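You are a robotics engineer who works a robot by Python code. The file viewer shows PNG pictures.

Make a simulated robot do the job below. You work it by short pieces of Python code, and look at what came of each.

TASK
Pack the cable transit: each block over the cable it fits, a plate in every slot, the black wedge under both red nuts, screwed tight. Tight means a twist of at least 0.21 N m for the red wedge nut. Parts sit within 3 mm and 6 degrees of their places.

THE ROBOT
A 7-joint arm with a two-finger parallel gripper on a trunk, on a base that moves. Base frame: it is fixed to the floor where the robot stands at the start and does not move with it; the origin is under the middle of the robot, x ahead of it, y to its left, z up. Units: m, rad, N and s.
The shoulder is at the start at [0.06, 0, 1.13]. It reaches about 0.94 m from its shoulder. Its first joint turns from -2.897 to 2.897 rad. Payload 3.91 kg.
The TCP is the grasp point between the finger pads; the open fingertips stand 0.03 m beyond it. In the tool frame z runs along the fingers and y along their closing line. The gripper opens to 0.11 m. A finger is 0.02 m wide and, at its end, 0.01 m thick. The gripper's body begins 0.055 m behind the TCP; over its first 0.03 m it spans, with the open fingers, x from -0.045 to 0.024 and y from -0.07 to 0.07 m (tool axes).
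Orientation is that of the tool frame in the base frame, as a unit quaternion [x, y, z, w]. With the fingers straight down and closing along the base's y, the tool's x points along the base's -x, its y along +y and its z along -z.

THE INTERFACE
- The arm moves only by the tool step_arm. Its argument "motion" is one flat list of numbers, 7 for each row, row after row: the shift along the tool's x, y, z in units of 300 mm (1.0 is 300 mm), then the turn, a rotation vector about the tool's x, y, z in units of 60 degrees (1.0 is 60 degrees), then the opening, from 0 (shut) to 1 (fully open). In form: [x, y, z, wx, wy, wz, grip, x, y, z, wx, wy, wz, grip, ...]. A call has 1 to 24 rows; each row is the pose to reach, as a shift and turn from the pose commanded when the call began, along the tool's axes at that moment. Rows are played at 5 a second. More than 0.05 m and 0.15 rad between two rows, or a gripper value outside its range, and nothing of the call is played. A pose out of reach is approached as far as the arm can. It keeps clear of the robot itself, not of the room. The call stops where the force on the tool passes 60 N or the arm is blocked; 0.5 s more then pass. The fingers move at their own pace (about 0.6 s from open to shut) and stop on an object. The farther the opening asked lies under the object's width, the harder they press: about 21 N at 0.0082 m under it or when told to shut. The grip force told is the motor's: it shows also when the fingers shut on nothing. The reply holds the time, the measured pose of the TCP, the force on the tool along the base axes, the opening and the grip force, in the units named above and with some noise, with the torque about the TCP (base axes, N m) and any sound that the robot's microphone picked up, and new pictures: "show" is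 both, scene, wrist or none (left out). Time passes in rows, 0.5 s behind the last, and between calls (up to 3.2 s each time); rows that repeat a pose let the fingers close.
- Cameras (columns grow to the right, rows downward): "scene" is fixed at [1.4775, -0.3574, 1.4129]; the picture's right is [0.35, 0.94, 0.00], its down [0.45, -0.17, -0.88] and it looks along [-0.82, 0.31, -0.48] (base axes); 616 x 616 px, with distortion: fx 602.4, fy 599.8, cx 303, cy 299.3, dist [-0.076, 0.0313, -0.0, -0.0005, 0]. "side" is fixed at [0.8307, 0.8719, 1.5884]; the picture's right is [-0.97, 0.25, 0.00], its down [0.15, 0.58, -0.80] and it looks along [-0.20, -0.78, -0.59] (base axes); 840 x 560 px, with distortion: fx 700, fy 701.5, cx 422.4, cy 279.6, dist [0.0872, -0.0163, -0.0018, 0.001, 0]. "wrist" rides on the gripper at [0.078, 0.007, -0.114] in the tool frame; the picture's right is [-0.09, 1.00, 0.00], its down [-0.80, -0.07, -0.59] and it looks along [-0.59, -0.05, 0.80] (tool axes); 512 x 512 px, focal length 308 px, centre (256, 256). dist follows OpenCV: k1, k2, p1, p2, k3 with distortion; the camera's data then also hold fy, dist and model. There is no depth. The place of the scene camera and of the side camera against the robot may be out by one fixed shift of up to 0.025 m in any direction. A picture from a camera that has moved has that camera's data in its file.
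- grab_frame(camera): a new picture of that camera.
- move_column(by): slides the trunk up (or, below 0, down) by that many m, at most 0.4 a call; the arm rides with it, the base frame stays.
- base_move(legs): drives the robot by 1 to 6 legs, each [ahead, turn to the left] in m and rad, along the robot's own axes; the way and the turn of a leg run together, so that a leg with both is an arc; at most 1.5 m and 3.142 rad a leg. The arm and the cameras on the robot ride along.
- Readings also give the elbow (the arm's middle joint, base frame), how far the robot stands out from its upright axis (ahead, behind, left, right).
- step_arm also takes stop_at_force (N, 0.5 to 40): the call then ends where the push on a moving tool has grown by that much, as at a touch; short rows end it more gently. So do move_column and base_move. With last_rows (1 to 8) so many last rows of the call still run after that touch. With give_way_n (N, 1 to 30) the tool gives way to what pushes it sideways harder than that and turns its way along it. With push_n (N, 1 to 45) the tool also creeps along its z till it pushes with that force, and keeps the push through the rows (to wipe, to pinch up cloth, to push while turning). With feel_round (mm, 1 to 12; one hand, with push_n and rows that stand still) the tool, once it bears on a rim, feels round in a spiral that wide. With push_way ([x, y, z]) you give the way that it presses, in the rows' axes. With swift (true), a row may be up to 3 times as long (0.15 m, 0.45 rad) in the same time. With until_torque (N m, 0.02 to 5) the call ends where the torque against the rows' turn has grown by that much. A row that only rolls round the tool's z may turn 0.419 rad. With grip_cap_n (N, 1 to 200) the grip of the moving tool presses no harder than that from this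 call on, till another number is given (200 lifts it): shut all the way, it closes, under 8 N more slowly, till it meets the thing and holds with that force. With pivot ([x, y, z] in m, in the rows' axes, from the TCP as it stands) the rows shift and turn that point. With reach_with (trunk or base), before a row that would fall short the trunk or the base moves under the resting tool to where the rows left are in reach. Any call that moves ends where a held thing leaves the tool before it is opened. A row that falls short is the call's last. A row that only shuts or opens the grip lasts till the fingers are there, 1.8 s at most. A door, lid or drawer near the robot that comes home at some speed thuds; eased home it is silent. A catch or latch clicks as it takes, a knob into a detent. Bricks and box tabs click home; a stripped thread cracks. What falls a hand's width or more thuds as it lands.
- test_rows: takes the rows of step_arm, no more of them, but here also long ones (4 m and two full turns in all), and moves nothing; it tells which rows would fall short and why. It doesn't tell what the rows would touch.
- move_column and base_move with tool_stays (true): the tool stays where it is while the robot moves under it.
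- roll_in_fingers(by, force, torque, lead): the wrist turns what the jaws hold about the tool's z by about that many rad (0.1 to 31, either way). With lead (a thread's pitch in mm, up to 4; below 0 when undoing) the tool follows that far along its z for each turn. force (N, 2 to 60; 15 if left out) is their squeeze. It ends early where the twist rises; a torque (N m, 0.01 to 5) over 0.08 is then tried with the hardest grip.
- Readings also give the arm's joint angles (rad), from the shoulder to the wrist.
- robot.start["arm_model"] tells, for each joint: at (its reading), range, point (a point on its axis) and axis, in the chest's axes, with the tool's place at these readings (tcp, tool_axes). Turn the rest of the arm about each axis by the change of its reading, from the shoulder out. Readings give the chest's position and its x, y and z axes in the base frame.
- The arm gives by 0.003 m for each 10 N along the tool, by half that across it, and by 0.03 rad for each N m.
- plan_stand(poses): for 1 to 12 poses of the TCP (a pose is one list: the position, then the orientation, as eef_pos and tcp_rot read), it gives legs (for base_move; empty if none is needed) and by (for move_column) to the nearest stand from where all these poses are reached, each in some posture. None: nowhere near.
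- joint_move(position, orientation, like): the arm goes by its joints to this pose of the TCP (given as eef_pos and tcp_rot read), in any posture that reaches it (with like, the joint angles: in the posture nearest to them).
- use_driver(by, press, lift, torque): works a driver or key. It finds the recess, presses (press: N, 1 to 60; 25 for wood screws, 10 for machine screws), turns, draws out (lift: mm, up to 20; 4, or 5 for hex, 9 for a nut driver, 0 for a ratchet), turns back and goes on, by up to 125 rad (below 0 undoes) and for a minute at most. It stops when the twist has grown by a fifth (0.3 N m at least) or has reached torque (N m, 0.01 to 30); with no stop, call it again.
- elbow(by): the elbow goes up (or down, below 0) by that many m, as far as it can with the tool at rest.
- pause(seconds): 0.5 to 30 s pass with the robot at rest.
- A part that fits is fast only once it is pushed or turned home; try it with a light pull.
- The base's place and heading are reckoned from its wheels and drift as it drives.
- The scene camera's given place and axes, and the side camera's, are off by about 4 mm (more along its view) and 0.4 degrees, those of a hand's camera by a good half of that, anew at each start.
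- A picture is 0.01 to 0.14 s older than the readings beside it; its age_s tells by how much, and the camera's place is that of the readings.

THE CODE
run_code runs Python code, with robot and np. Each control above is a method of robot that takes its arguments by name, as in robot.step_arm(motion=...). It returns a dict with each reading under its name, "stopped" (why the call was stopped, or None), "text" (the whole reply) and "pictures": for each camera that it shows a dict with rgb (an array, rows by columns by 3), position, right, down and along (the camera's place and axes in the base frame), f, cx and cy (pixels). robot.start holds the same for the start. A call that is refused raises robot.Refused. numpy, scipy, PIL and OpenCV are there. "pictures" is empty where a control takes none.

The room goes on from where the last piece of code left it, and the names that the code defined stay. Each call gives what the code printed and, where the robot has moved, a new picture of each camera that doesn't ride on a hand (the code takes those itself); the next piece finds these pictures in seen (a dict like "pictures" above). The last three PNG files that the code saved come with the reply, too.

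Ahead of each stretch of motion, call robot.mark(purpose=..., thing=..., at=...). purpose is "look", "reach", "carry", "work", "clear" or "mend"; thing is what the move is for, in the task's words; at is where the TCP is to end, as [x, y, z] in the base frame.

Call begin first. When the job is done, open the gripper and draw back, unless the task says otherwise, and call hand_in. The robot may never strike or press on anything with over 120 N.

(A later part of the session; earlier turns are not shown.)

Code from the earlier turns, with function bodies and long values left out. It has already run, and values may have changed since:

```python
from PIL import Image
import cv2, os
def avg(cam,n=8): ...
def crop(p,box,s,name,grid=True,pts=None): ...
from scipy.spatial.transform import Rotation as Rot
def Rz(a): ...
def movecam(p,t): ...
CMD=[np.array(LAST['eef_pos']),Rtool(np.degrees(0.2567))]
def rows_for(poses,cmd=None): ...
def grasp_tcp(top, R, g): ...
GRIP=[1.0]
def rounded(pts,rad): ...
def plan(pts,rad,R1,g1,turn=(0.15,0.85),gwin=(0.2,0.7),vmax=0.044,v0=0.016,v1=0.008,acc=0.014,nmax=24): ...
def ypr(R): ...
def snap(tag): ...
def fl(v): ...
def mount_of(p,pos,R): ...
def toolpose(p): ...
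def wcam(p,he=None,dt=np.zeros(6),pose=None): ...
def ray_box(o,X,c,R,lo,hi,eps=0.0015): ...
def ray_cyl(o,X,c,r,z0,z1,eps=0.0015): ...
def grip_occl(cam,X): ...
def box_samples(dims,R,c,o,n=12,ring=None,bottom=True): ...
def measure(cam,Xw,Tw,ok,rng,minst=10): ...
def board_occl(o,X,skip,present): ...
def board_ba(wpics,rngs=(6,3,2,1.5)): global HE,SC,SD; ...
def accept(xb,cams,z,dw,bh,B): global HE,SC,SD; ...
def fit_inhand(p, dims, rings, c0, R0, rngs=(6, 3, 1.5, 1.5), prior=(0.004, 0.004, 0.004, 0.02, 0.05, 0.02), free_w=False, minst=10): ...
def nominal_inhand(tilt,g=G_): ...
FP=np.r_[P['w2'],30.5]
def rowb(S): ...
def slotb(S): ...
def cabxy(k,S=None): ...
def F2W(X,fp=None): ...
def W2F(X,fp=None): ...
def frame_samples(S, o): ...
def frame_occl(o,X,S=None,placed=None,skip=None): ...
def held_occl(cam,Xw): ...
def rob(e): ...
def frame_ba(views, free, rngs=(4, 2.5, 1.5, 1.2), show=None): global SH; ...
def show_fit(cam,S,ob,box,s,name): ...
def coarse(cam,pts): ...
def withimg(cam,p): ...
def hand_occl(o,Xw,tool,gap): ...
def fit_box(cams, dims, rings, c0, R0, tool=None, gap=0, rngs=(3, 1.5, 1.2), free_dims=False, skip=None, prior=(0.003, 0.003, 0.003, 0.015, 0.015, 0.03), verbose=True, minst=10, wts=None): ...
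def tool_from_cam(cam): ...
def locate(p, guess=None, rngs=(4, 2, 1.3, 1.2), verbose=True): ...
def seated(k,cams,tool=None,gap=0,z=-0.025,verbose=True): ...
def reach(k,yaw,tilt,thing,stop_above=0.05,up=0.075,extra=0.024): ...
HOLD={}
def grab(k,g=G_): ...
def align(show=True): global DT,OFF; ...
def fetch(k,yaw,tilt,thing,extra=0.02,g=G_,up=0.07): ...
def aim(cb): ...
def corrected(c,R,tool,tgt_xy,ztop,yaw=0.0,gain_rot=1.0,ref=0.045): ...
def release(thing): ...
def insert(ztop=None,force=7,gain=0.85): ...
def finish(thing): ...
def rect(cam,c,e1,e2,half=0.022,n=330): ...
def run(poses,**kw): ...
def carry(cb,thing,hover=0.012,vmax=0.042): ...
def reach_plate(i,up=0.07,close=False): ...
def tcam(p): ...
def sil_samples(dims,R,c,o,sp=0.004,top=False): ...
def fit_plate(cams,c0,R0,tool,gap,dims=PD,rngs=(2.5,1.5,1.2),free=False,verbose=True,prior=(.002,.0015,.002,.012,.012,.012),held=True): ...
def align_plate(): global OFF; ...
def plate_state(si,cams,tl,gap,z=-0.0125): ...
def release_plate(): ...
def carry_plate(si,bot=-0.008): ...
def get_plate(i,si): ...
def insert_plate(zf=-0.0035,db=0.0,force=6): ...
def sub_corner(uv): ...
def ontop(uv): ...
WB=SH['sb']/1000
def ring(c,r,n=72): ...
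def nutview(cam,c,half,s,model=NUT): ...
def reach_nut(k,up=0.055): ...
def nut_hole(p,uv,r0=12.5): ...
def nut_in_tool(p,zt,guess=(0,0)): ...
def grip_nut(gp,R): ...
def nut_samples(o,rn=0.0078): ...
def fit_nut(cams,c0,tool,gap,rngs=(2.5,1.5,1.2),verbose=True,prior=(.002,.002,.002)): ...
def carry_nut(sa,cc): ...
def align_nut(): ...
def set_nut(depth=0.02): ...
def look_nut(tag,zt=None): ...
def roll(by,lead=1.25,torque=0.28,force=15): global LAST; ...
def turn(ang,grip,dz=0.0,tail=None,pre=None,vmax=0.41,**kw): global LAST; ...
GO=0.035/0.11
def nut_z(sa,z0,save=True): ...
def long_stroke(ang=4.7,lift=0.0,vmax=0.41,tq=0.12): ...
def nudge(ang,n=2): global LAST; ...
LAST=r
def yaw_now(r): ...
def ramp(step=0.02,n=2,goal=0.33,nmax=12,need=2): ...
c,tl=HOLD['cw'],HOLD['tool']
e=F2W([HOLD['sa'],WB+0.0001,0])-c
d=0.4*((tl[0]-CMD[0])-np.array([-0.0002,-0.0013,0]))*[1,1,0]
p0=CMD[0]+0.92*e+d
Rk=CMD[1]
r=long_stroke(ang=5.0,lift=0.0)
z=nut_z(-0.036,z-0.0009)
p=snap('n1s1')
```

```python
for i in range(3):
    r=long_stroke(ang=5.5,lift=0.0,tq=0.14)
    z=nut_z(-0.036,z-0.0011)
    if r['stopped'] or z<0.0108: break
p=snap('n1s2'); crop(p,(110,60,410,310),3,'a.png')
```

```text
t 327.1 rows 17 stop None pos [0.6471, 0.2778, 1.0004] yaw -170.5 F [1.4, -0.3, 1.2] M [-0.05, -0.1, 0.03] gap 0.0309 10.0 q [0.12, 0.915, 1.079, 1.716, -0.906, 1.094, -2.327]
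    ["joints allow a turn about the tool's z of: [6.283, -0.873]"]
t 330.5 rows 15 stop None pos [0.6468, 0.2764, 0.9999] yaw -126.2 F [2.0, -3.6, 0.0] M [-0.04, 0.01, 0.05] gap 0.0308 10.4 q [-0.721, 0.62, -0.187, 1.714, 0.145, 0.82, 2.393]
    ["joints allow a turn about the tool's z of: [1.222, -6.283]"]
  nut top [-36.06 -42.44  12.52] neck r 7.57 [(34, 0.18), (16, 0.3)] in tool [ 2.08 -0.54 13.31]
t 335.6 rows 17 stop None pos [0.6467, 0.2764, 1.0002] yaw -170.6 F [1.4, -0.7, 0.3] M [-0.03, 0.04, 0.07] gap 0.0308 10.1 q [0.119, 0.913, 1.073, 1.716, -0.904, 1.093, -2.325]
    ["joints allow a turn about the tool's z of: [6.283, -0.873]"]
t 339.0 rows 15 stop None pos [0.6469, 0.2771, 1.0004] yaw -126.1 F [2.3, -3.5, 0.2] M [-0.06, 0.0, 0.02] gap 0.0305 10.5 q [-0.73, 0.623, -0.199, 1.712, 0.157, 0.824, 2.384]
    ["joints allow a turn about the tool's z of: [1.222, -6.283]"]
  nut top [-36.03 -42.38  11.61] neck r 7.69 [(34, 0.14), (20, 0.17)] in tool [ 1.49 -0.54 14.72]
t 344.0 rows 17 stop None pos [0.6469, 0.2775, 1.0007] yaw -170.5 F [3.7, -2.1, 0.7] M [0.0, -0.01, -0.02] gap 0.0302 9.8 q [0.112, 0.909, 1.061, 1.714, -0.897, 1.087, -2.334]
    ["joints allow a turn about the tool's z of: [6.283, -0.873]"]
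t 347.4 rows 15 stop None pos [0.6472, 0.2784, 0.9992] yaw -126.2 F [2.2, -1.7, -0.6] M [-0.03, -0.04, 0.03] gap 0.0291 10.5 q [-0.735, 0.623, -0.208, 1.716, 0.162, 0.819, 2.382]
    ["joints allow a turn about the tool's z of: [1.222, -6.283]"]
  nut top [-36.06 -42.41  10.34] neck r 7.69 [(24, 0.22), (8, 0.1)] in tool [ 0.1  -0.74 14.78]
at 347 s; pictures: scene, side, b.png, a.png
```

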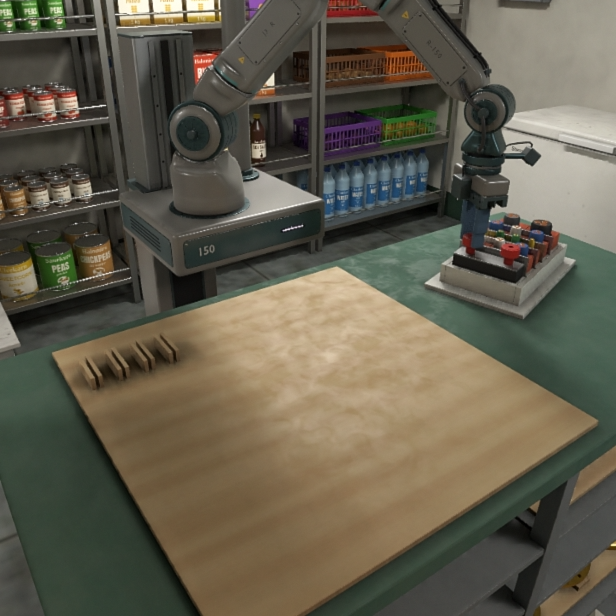

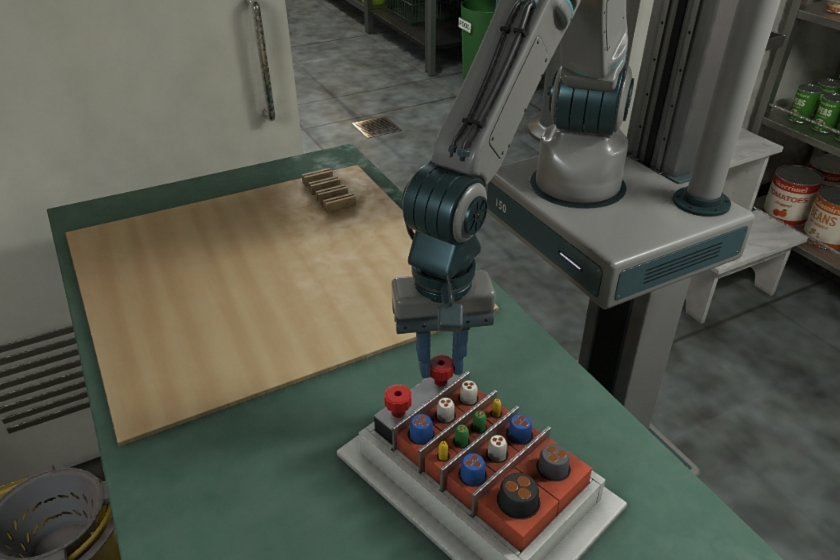

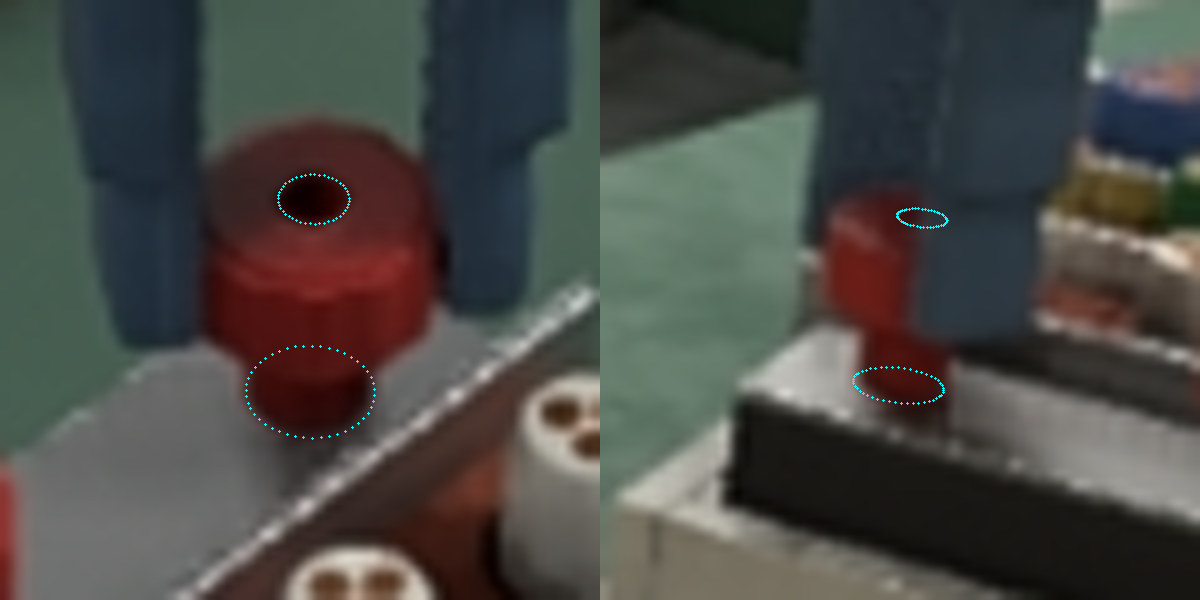

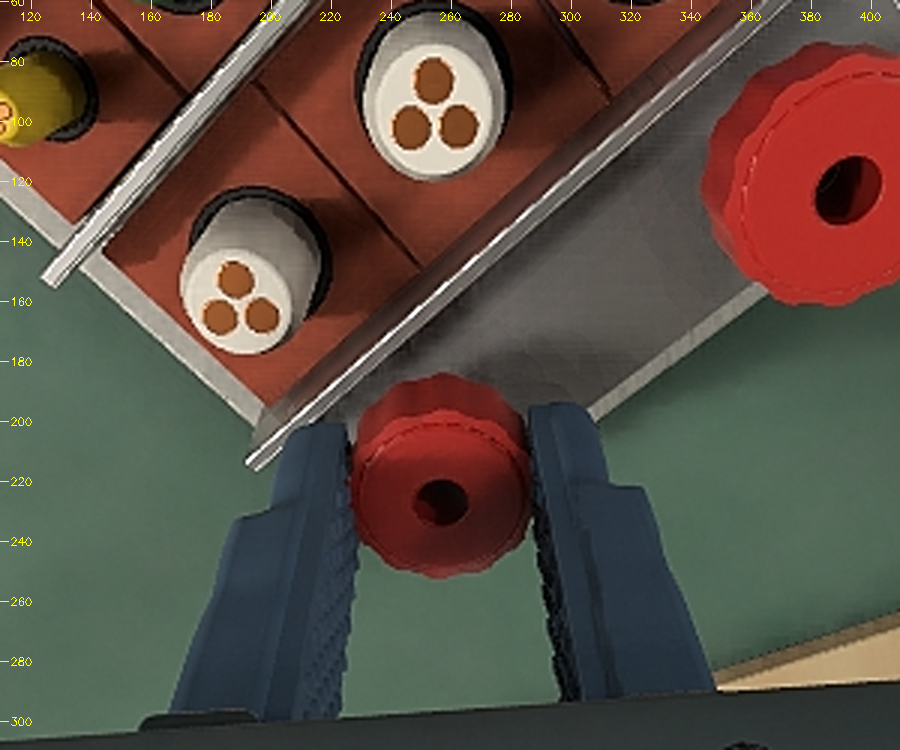

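```python
r=turn(-5.8,GO,dz=-0.0007,pre=GO,tail=0.0); assert r['stopped'] is None
st=np.r_[0.2,[0.4]*8,0.3,[0.19]*14]; f=np.cumsum(st); rows=[]
for a in f: rows+=[0,0,a/6.283*0.00115/0.3,0,0,a/np.radians(60),0.0]
rows=[float(v) for v in rows]; print(f[-1], robot.test_rows(motion=rows)['text'])
r=robot.step_arm(motion=rows,until_torque=0.11); LAST=r; CMD[0]=np.array(r['eef_pos']); CMD[1]=Rot.from_quat(r['tcp_rot']); GRIP[0]=0.0
print(r['text']); print('yaw',(ypr(CMD[1])[0]-FP[3]+180)%360-180)
z=nut_z(-0.036,0.0094)
p=snap('n1s3'); crop(p,(110,60,410,310),3,'a.png')
```

```text
t 352.1 rows 18 stop None pos [0.6473, 0.2788, 0.9997] yaw -153.5 F [2.0, -2.6, 1.0] M [0.01, 0.0, -0.04] gap 0.0311 10.9 q [0.134, 0.944, 1.114, 1.714, -0.946, 1.121, -2.599]
    ["joints allow a turn about the tool's z of: [6.283, -0.524]"]
6.360000000000004 every row is in reach
time: 354.5
eef_pos: [0.6479, 0.2788, 1.0002]
tcp_rot: [-0.518, 0.855, -0.002, 0.0]
contact_force: [0.8, -1.8, -0.2]
moment: [0.01, 0.04, -0.14]
finger_gap: 0.0298
finger_force: 10.8
joint angles: [-0.246, 0.665, 0.471, 1.712, -0.387, 0.86, 0.056]
elbow: [0.5133, 0.025, 1.4085]
joints allow a turn about the tool's z of: [4.014, -3.491]
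trunk travel left (down, up): [-0.573, 0.037]
robot x, y, heading: [0.2355, -0.1325, 0.256]
stands out: [0.561, 0.256, 0.353, 0.258]
chest position: [0.2349, -0.1308, 1.1273]
chest axes: [[0.9672, 0.254, -0.0001], [-0.254, 0.9672, -0.0003], [0.0001, 0.0003, 1.0]]
stopped in row 10: the torque grew by the amount asked; the commanded pose is now the measured one
yaw 31.919185096324014
  nut top [-36.07 -42.41   9.54] neck r 7.73 [(24, 0.15), (2, 0.17)] in tool [ 0.85  1.19 16.59]
at 354 s; pictures: scene, side, b.png, a.png
```

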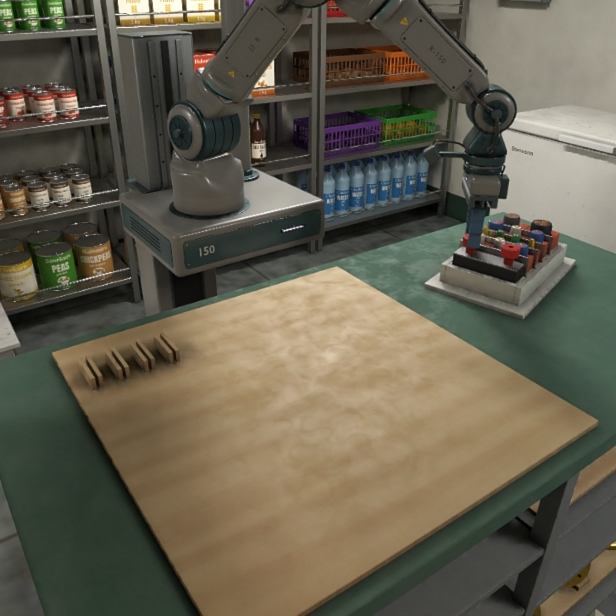

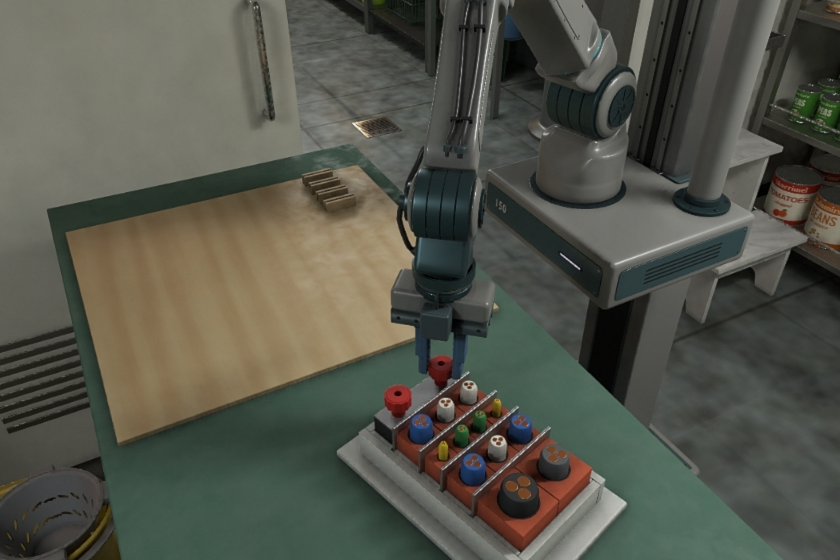

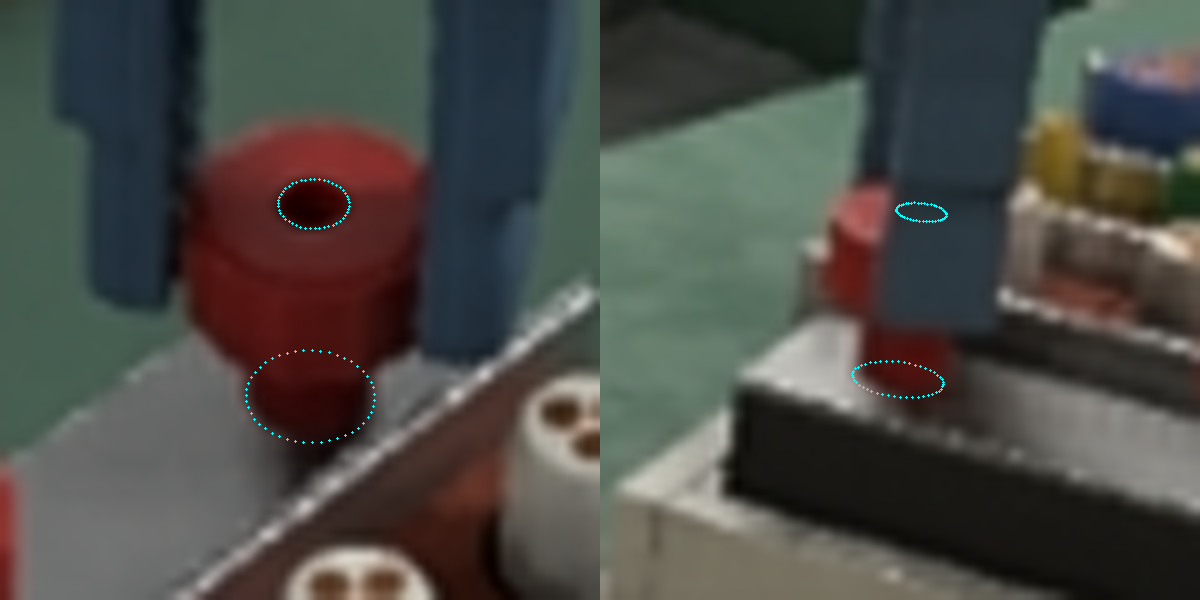

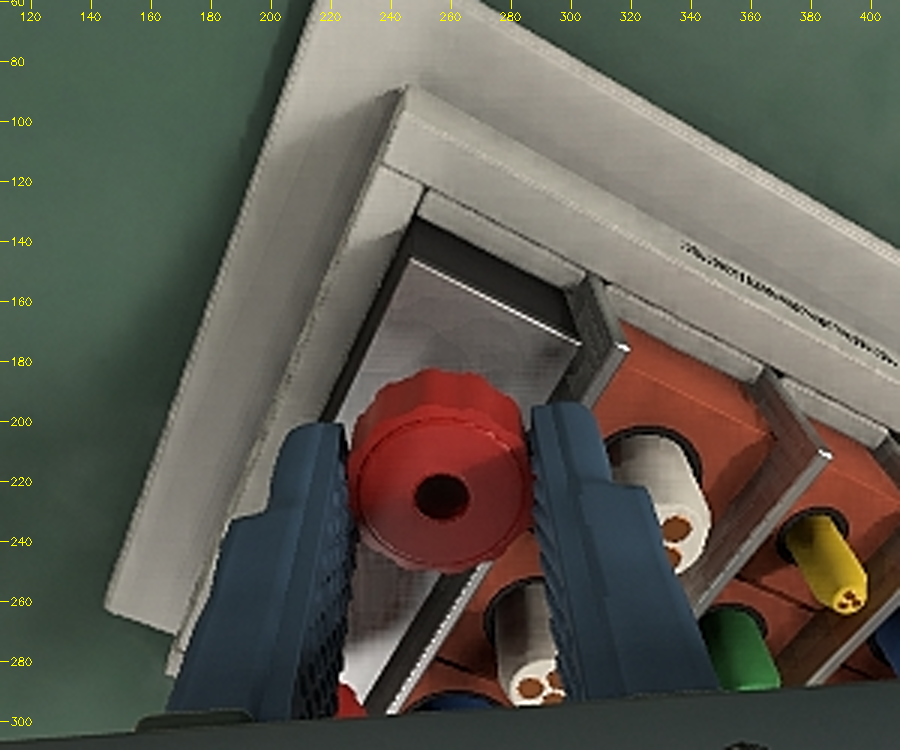

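```python
robot.mark(purpose='work',thing='red wedge nut, screw tight',at=fl(CMD[0]))
def nudge(ang,n=2,**kw):
    global LAST
    rows=[]
    for a in list(np.arange(1,n+1)/n): rows+=[0,0,0,0,0,ang*a/np.radians(60),0.0]
    r=robot.step_arm(motion=[float(v) for v in rows],**kw); LAST=r
    CMD[1]=CMD[1]*Rot.from_rotvec([0,0,ang])
    print('t',r['time'],'stop',r['stopped'],'pos',r['eef_pos'],'F',r['contact_force'],'M',r['moment'],'gap',r['finger_gap'],r['finger_force'])
    ex=[l for l in r['text'].split('\n') if not any(l.startswith(a) for a in('time','eef_pos','tcp_rot','contact_force','moment','finger_','joint','elbow','trunk t','robot x','stands','chest'))]
    if ex: print('   ',ex)
    return r
y0=yaw_now(LAST); tot=0; hit=0; step=0.06; shots=[]
for i in range(10):
    r=nudge(step,3 if step>0.03 else 2,**(dict(grip_cap_n=200) if i==0 else {})); tot+=step; m=r['moment'][2]
    print('    cmd',round(tot,3),'meas',round(y0-yaw_now(r),3),'Mz',m); shots.append(snap('n1t%d'%i))
    hit=hit+1 if m>=0.3 else 0
    if r['stopped'] or hit>=3 or m>0.45: break
    step=0.02 if m>=0.25 else 0.06
box=(205,165,310,265)
Image.fromarray(np.concatenate([cv2.resize(p['rgb'][box[1]:box[3],box[0]:box[2]],None,fx=6,fy=6,interpolation=cv2.INTER_CUBIC) for p in(shots[max(-3,-len(shots))],shots[-1])],1)).save('a.png')
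print(nut_z(-0.036,0.0094))
```

```text
t 355.3 stop None pos [0.6482, 0.2792, 1.0002] F [0.2, -1.5, 0.8] M [-0.01, 0.03, 0.06] gap 0.029 19.2
    cmd 0.06 meas 0.049 Mz 0.06
t 356.0 stop None pos [0.6484, 0.2798, 0.9983] F [0.7, 1.0, 0.5] M [0.01, 0.02, 0.38] gap 0.0289 19.2
    cmd 0.12 meas 0.095 Mz 0.38
t 356.6 stop None pos [0.6485, 0.2798, 0.9983] F [1.9, -1.5, 0.5] M [0.02, 0.03, 0.36] gap 0.0291 19.1
    cmd 0.14 meas 0.113 Mz 0.36
t 357.1 stop None pos [0.6485, 0.2798, 0.9983] F [2.0, 1.4, 0.3] M [0.01, 0.06, 0.41] gap 0.0291 18.7
    cmd 0.16 meas 0.136 Mz 0.41
  nut top [-36.09 -42.4    9.53] neck r 7.8 [(24, 0.19)] in tool [ 2.24  1.01 14.68]
0.009534380487521756
at 357 s; pictures: scene, side, a.png, b.png
```

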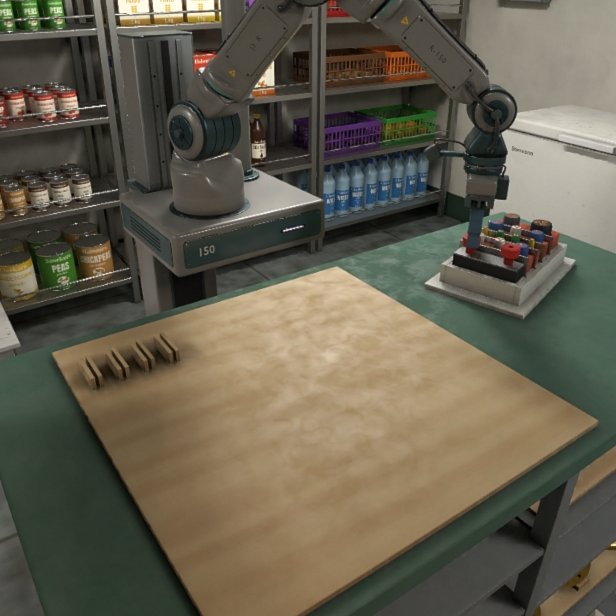

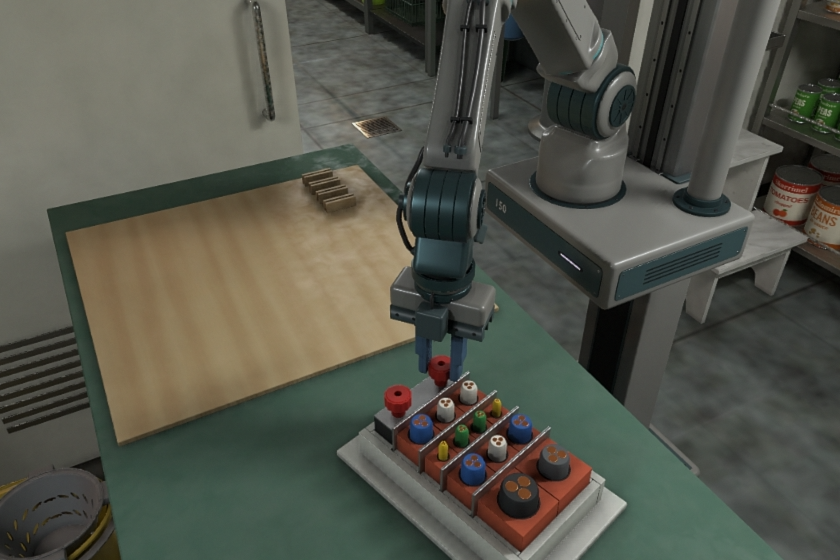

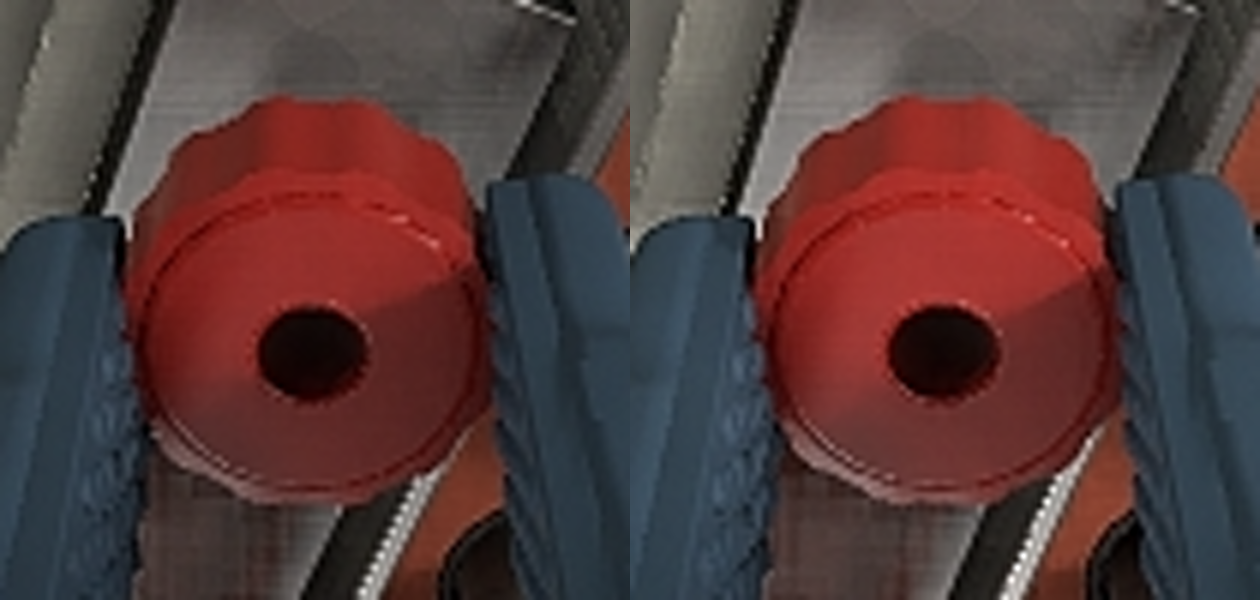

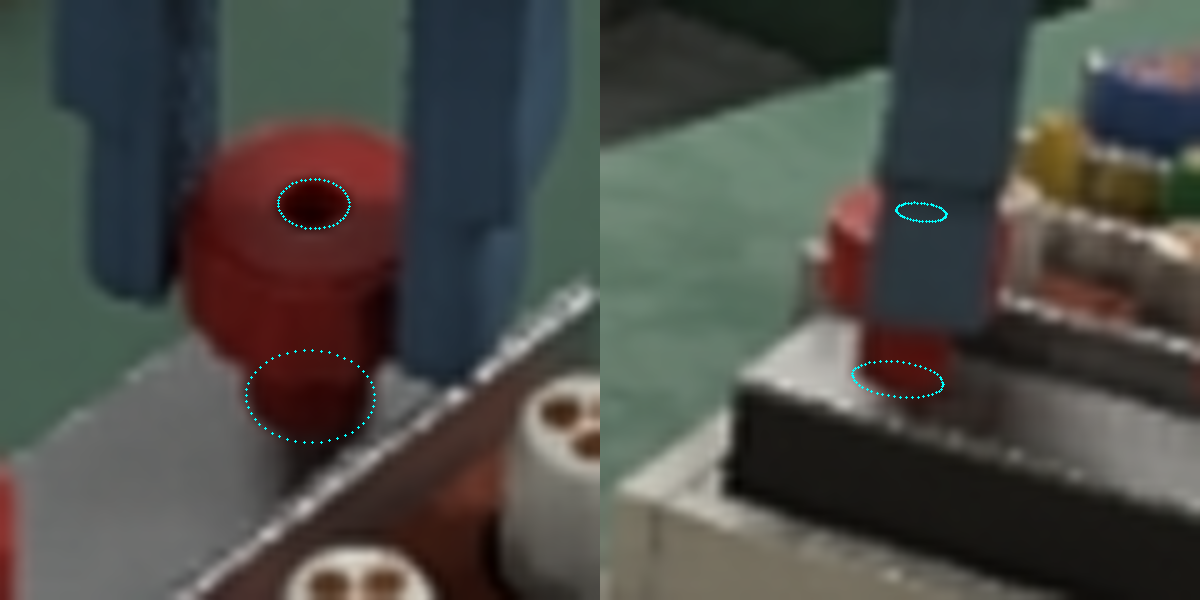

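```python
p0=np.array(LAST['eef_pos']); CMD[0]=p0.copy(); end=p0+np.array([-0.03,-0.05,0.17])
robot.mark(purpose='clear',thing='red wedge nut',at=fl(end))
GRIP[0]=0.037/0.11
ps=[(p0.copy(),CMD[1],GRIP[0])]+plan([p0+[0,0,0.08],end],[(0.04,0.04)],CMD[1],0.8,gwin=(0.3,1),vmax=0.04,v0=0.012,v1=0.008,acc=0.012)
print(len(ps), robot.test_rows(motion=rows_for(ps))['text'])
r=run(ps); print(r['text'])
sd=avg('side',10); sc=avg('scene',10); p=snap('final')
crop(sd,(325,345,635,560),4,'a.png',grid=False); crop(sc,(415,195,590,325),6,'b.png',grid=False); crop(p,(0,0,512,330),2,'c.png',grid=False)
```

```text
9 every row is in reach
t 359.4 n 9 stop None pos [0.6173 0.2291 1.168 ] err mm [-1.2 -0.7 -0.3] rot err deg [ 0.09 -0.19  0.49] F [-0.3, -0.4, 0.8] M [-0.01, -0.01, -0.01] gap 0.088 0.1
    ["joints allow a turn about the tool's z of: [3.142, -3.84]"]
time: 359.4
eef_pos: [0.6173, 0.2291, 1.168]
tcp_rot: [-0.452, 0.892, -0.002, 0.002]
contact_force: [-0.3, -0.4, 0.8]
moment: [-0.01, -0.01, -0.01]
finger_gap: 0.088
finger_force: 0.1
joint angles: [-0.143, 0.304, 0.517, 1.726, -0.169, 1.152, 0.028]
elbow: [0.4204, -0.0422, 1.4821]
joints allow a turn about the tool's z of: [3.142, -3.84]
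trunk travel left (down, up): [-0.573, 0.037]
robot x, y, heading: [0.2356, -0.1325, 0.256]
stands out: [0.516, 0.256, 0.311, 0.258]
chest position: [0.2351, -0.1309, 1.1274]
chest axes: [[0.9673, 0.2538, -0.0002], [-0.2538, 0.9673, -0.0002], [0.0001, 0.0002, 1.0]]
at 359 s; pictures: scene, side, a.png, b.png, c.png
```

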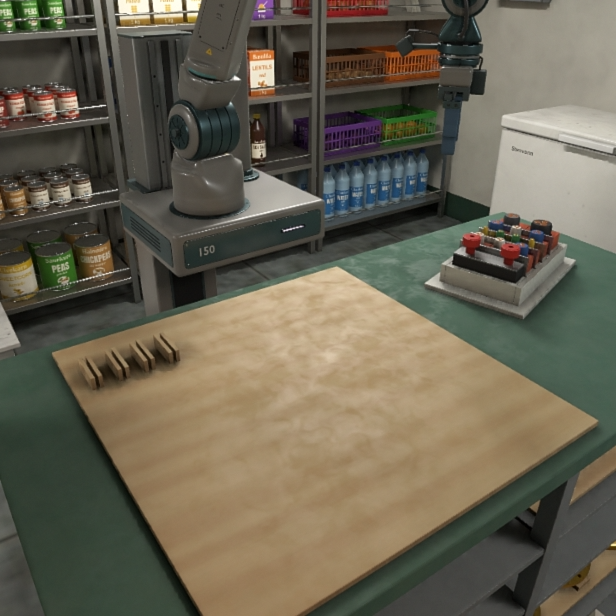

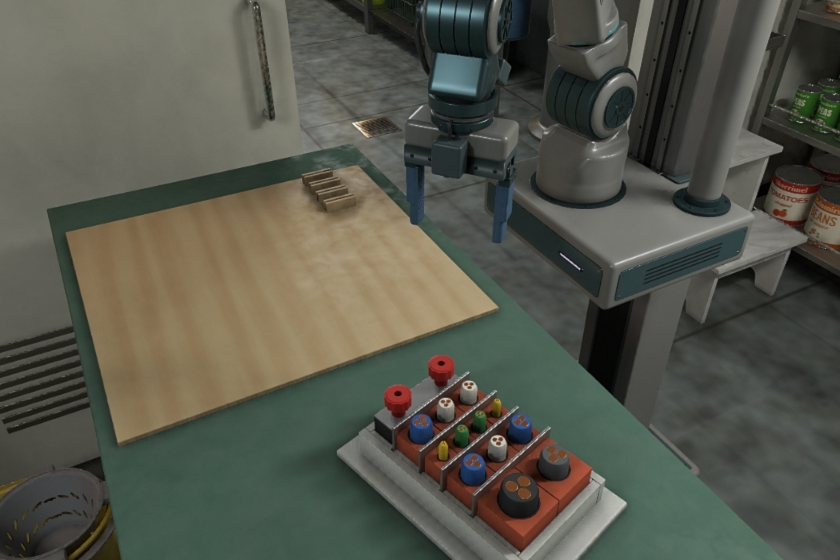

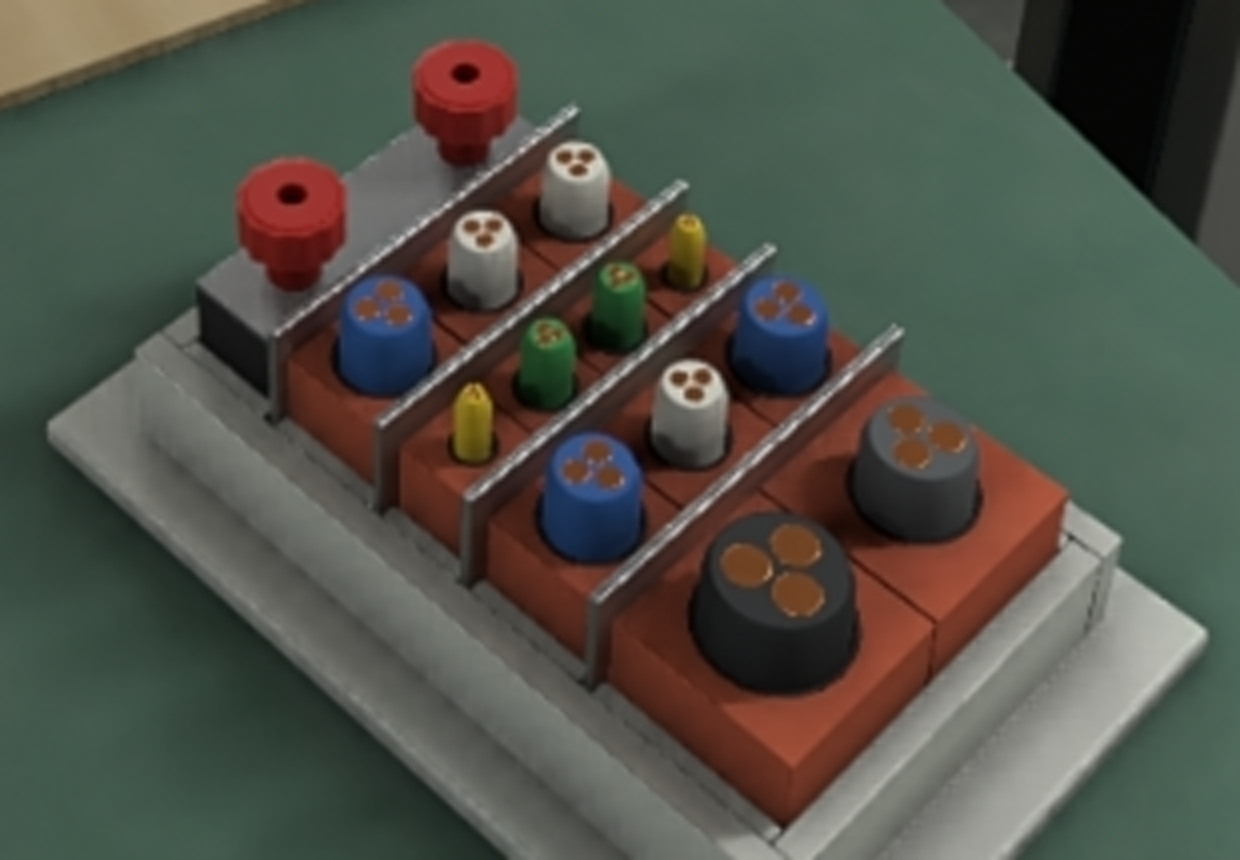

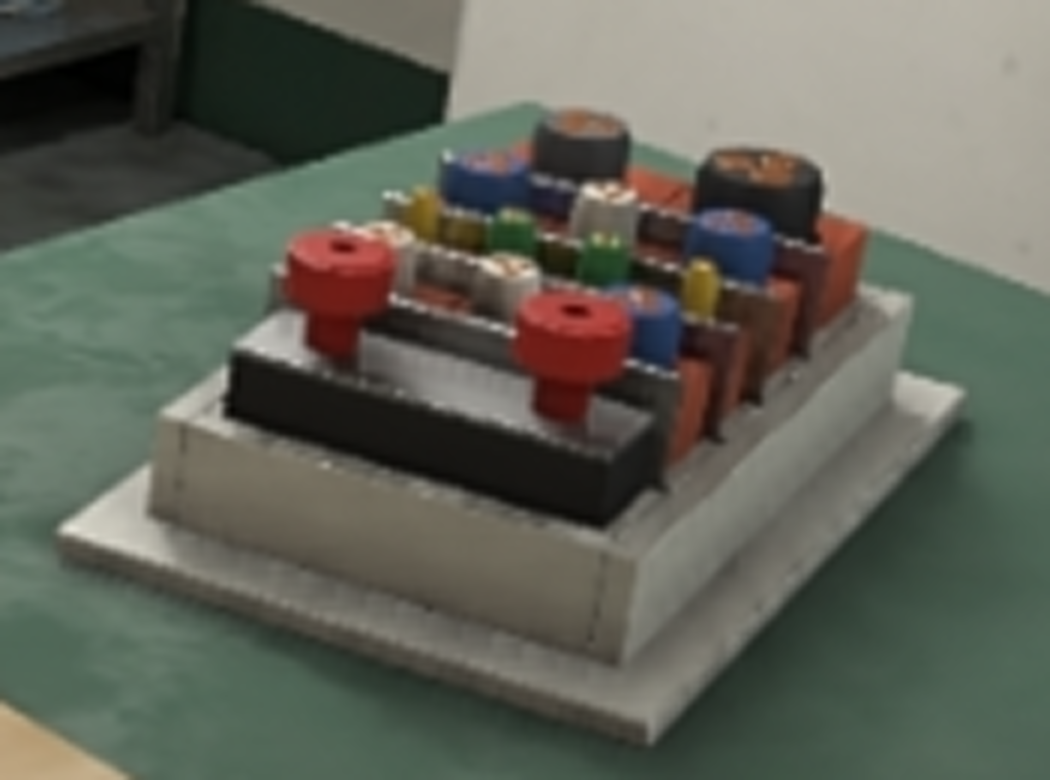

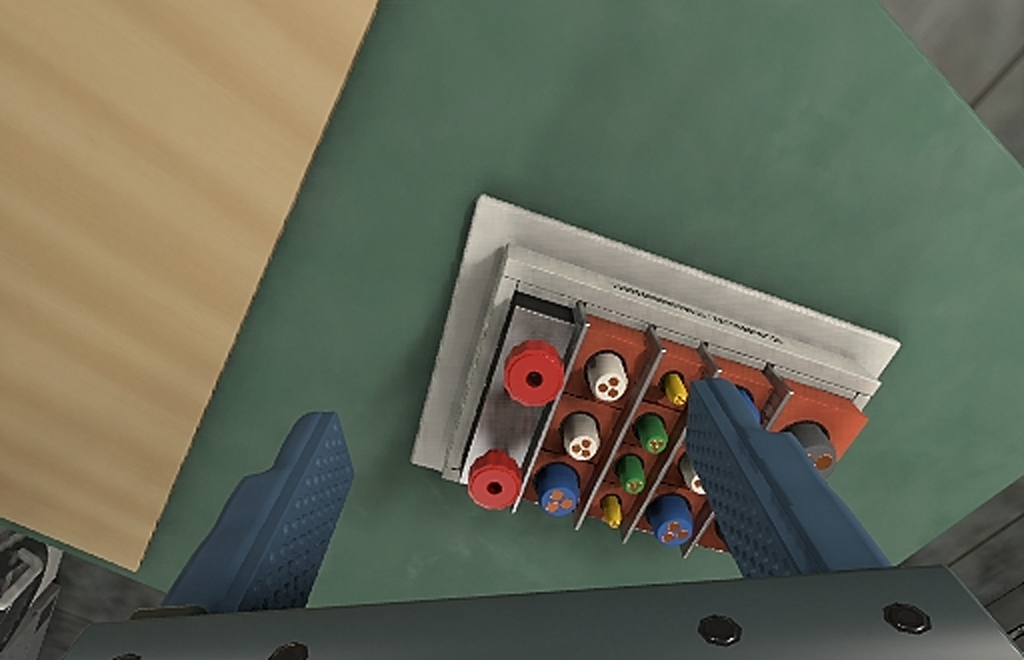

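```python
for sa in(0.036,-0.036): print(sa, nut_z(sa,0.0094,save=False))
```

```text
nut top [ 35.9  -42.48   9.36] neck r 7.85 [(24, 0.42), (32, 0.18)] in tool [-122.9   -21.77  184.91]
0.036 0.009359613314953498
  nut top [-36.02 -42.36   9.69] neck r 7.86 [(24, 0.28), (34, 0.3)] in tool [-56.87   6.72 184.31]
-0.036 0.009685279511786883
at 359 s; pictures: none, as the robot has not moved
```

Request:
hand_in()

```text
Handed in.
```

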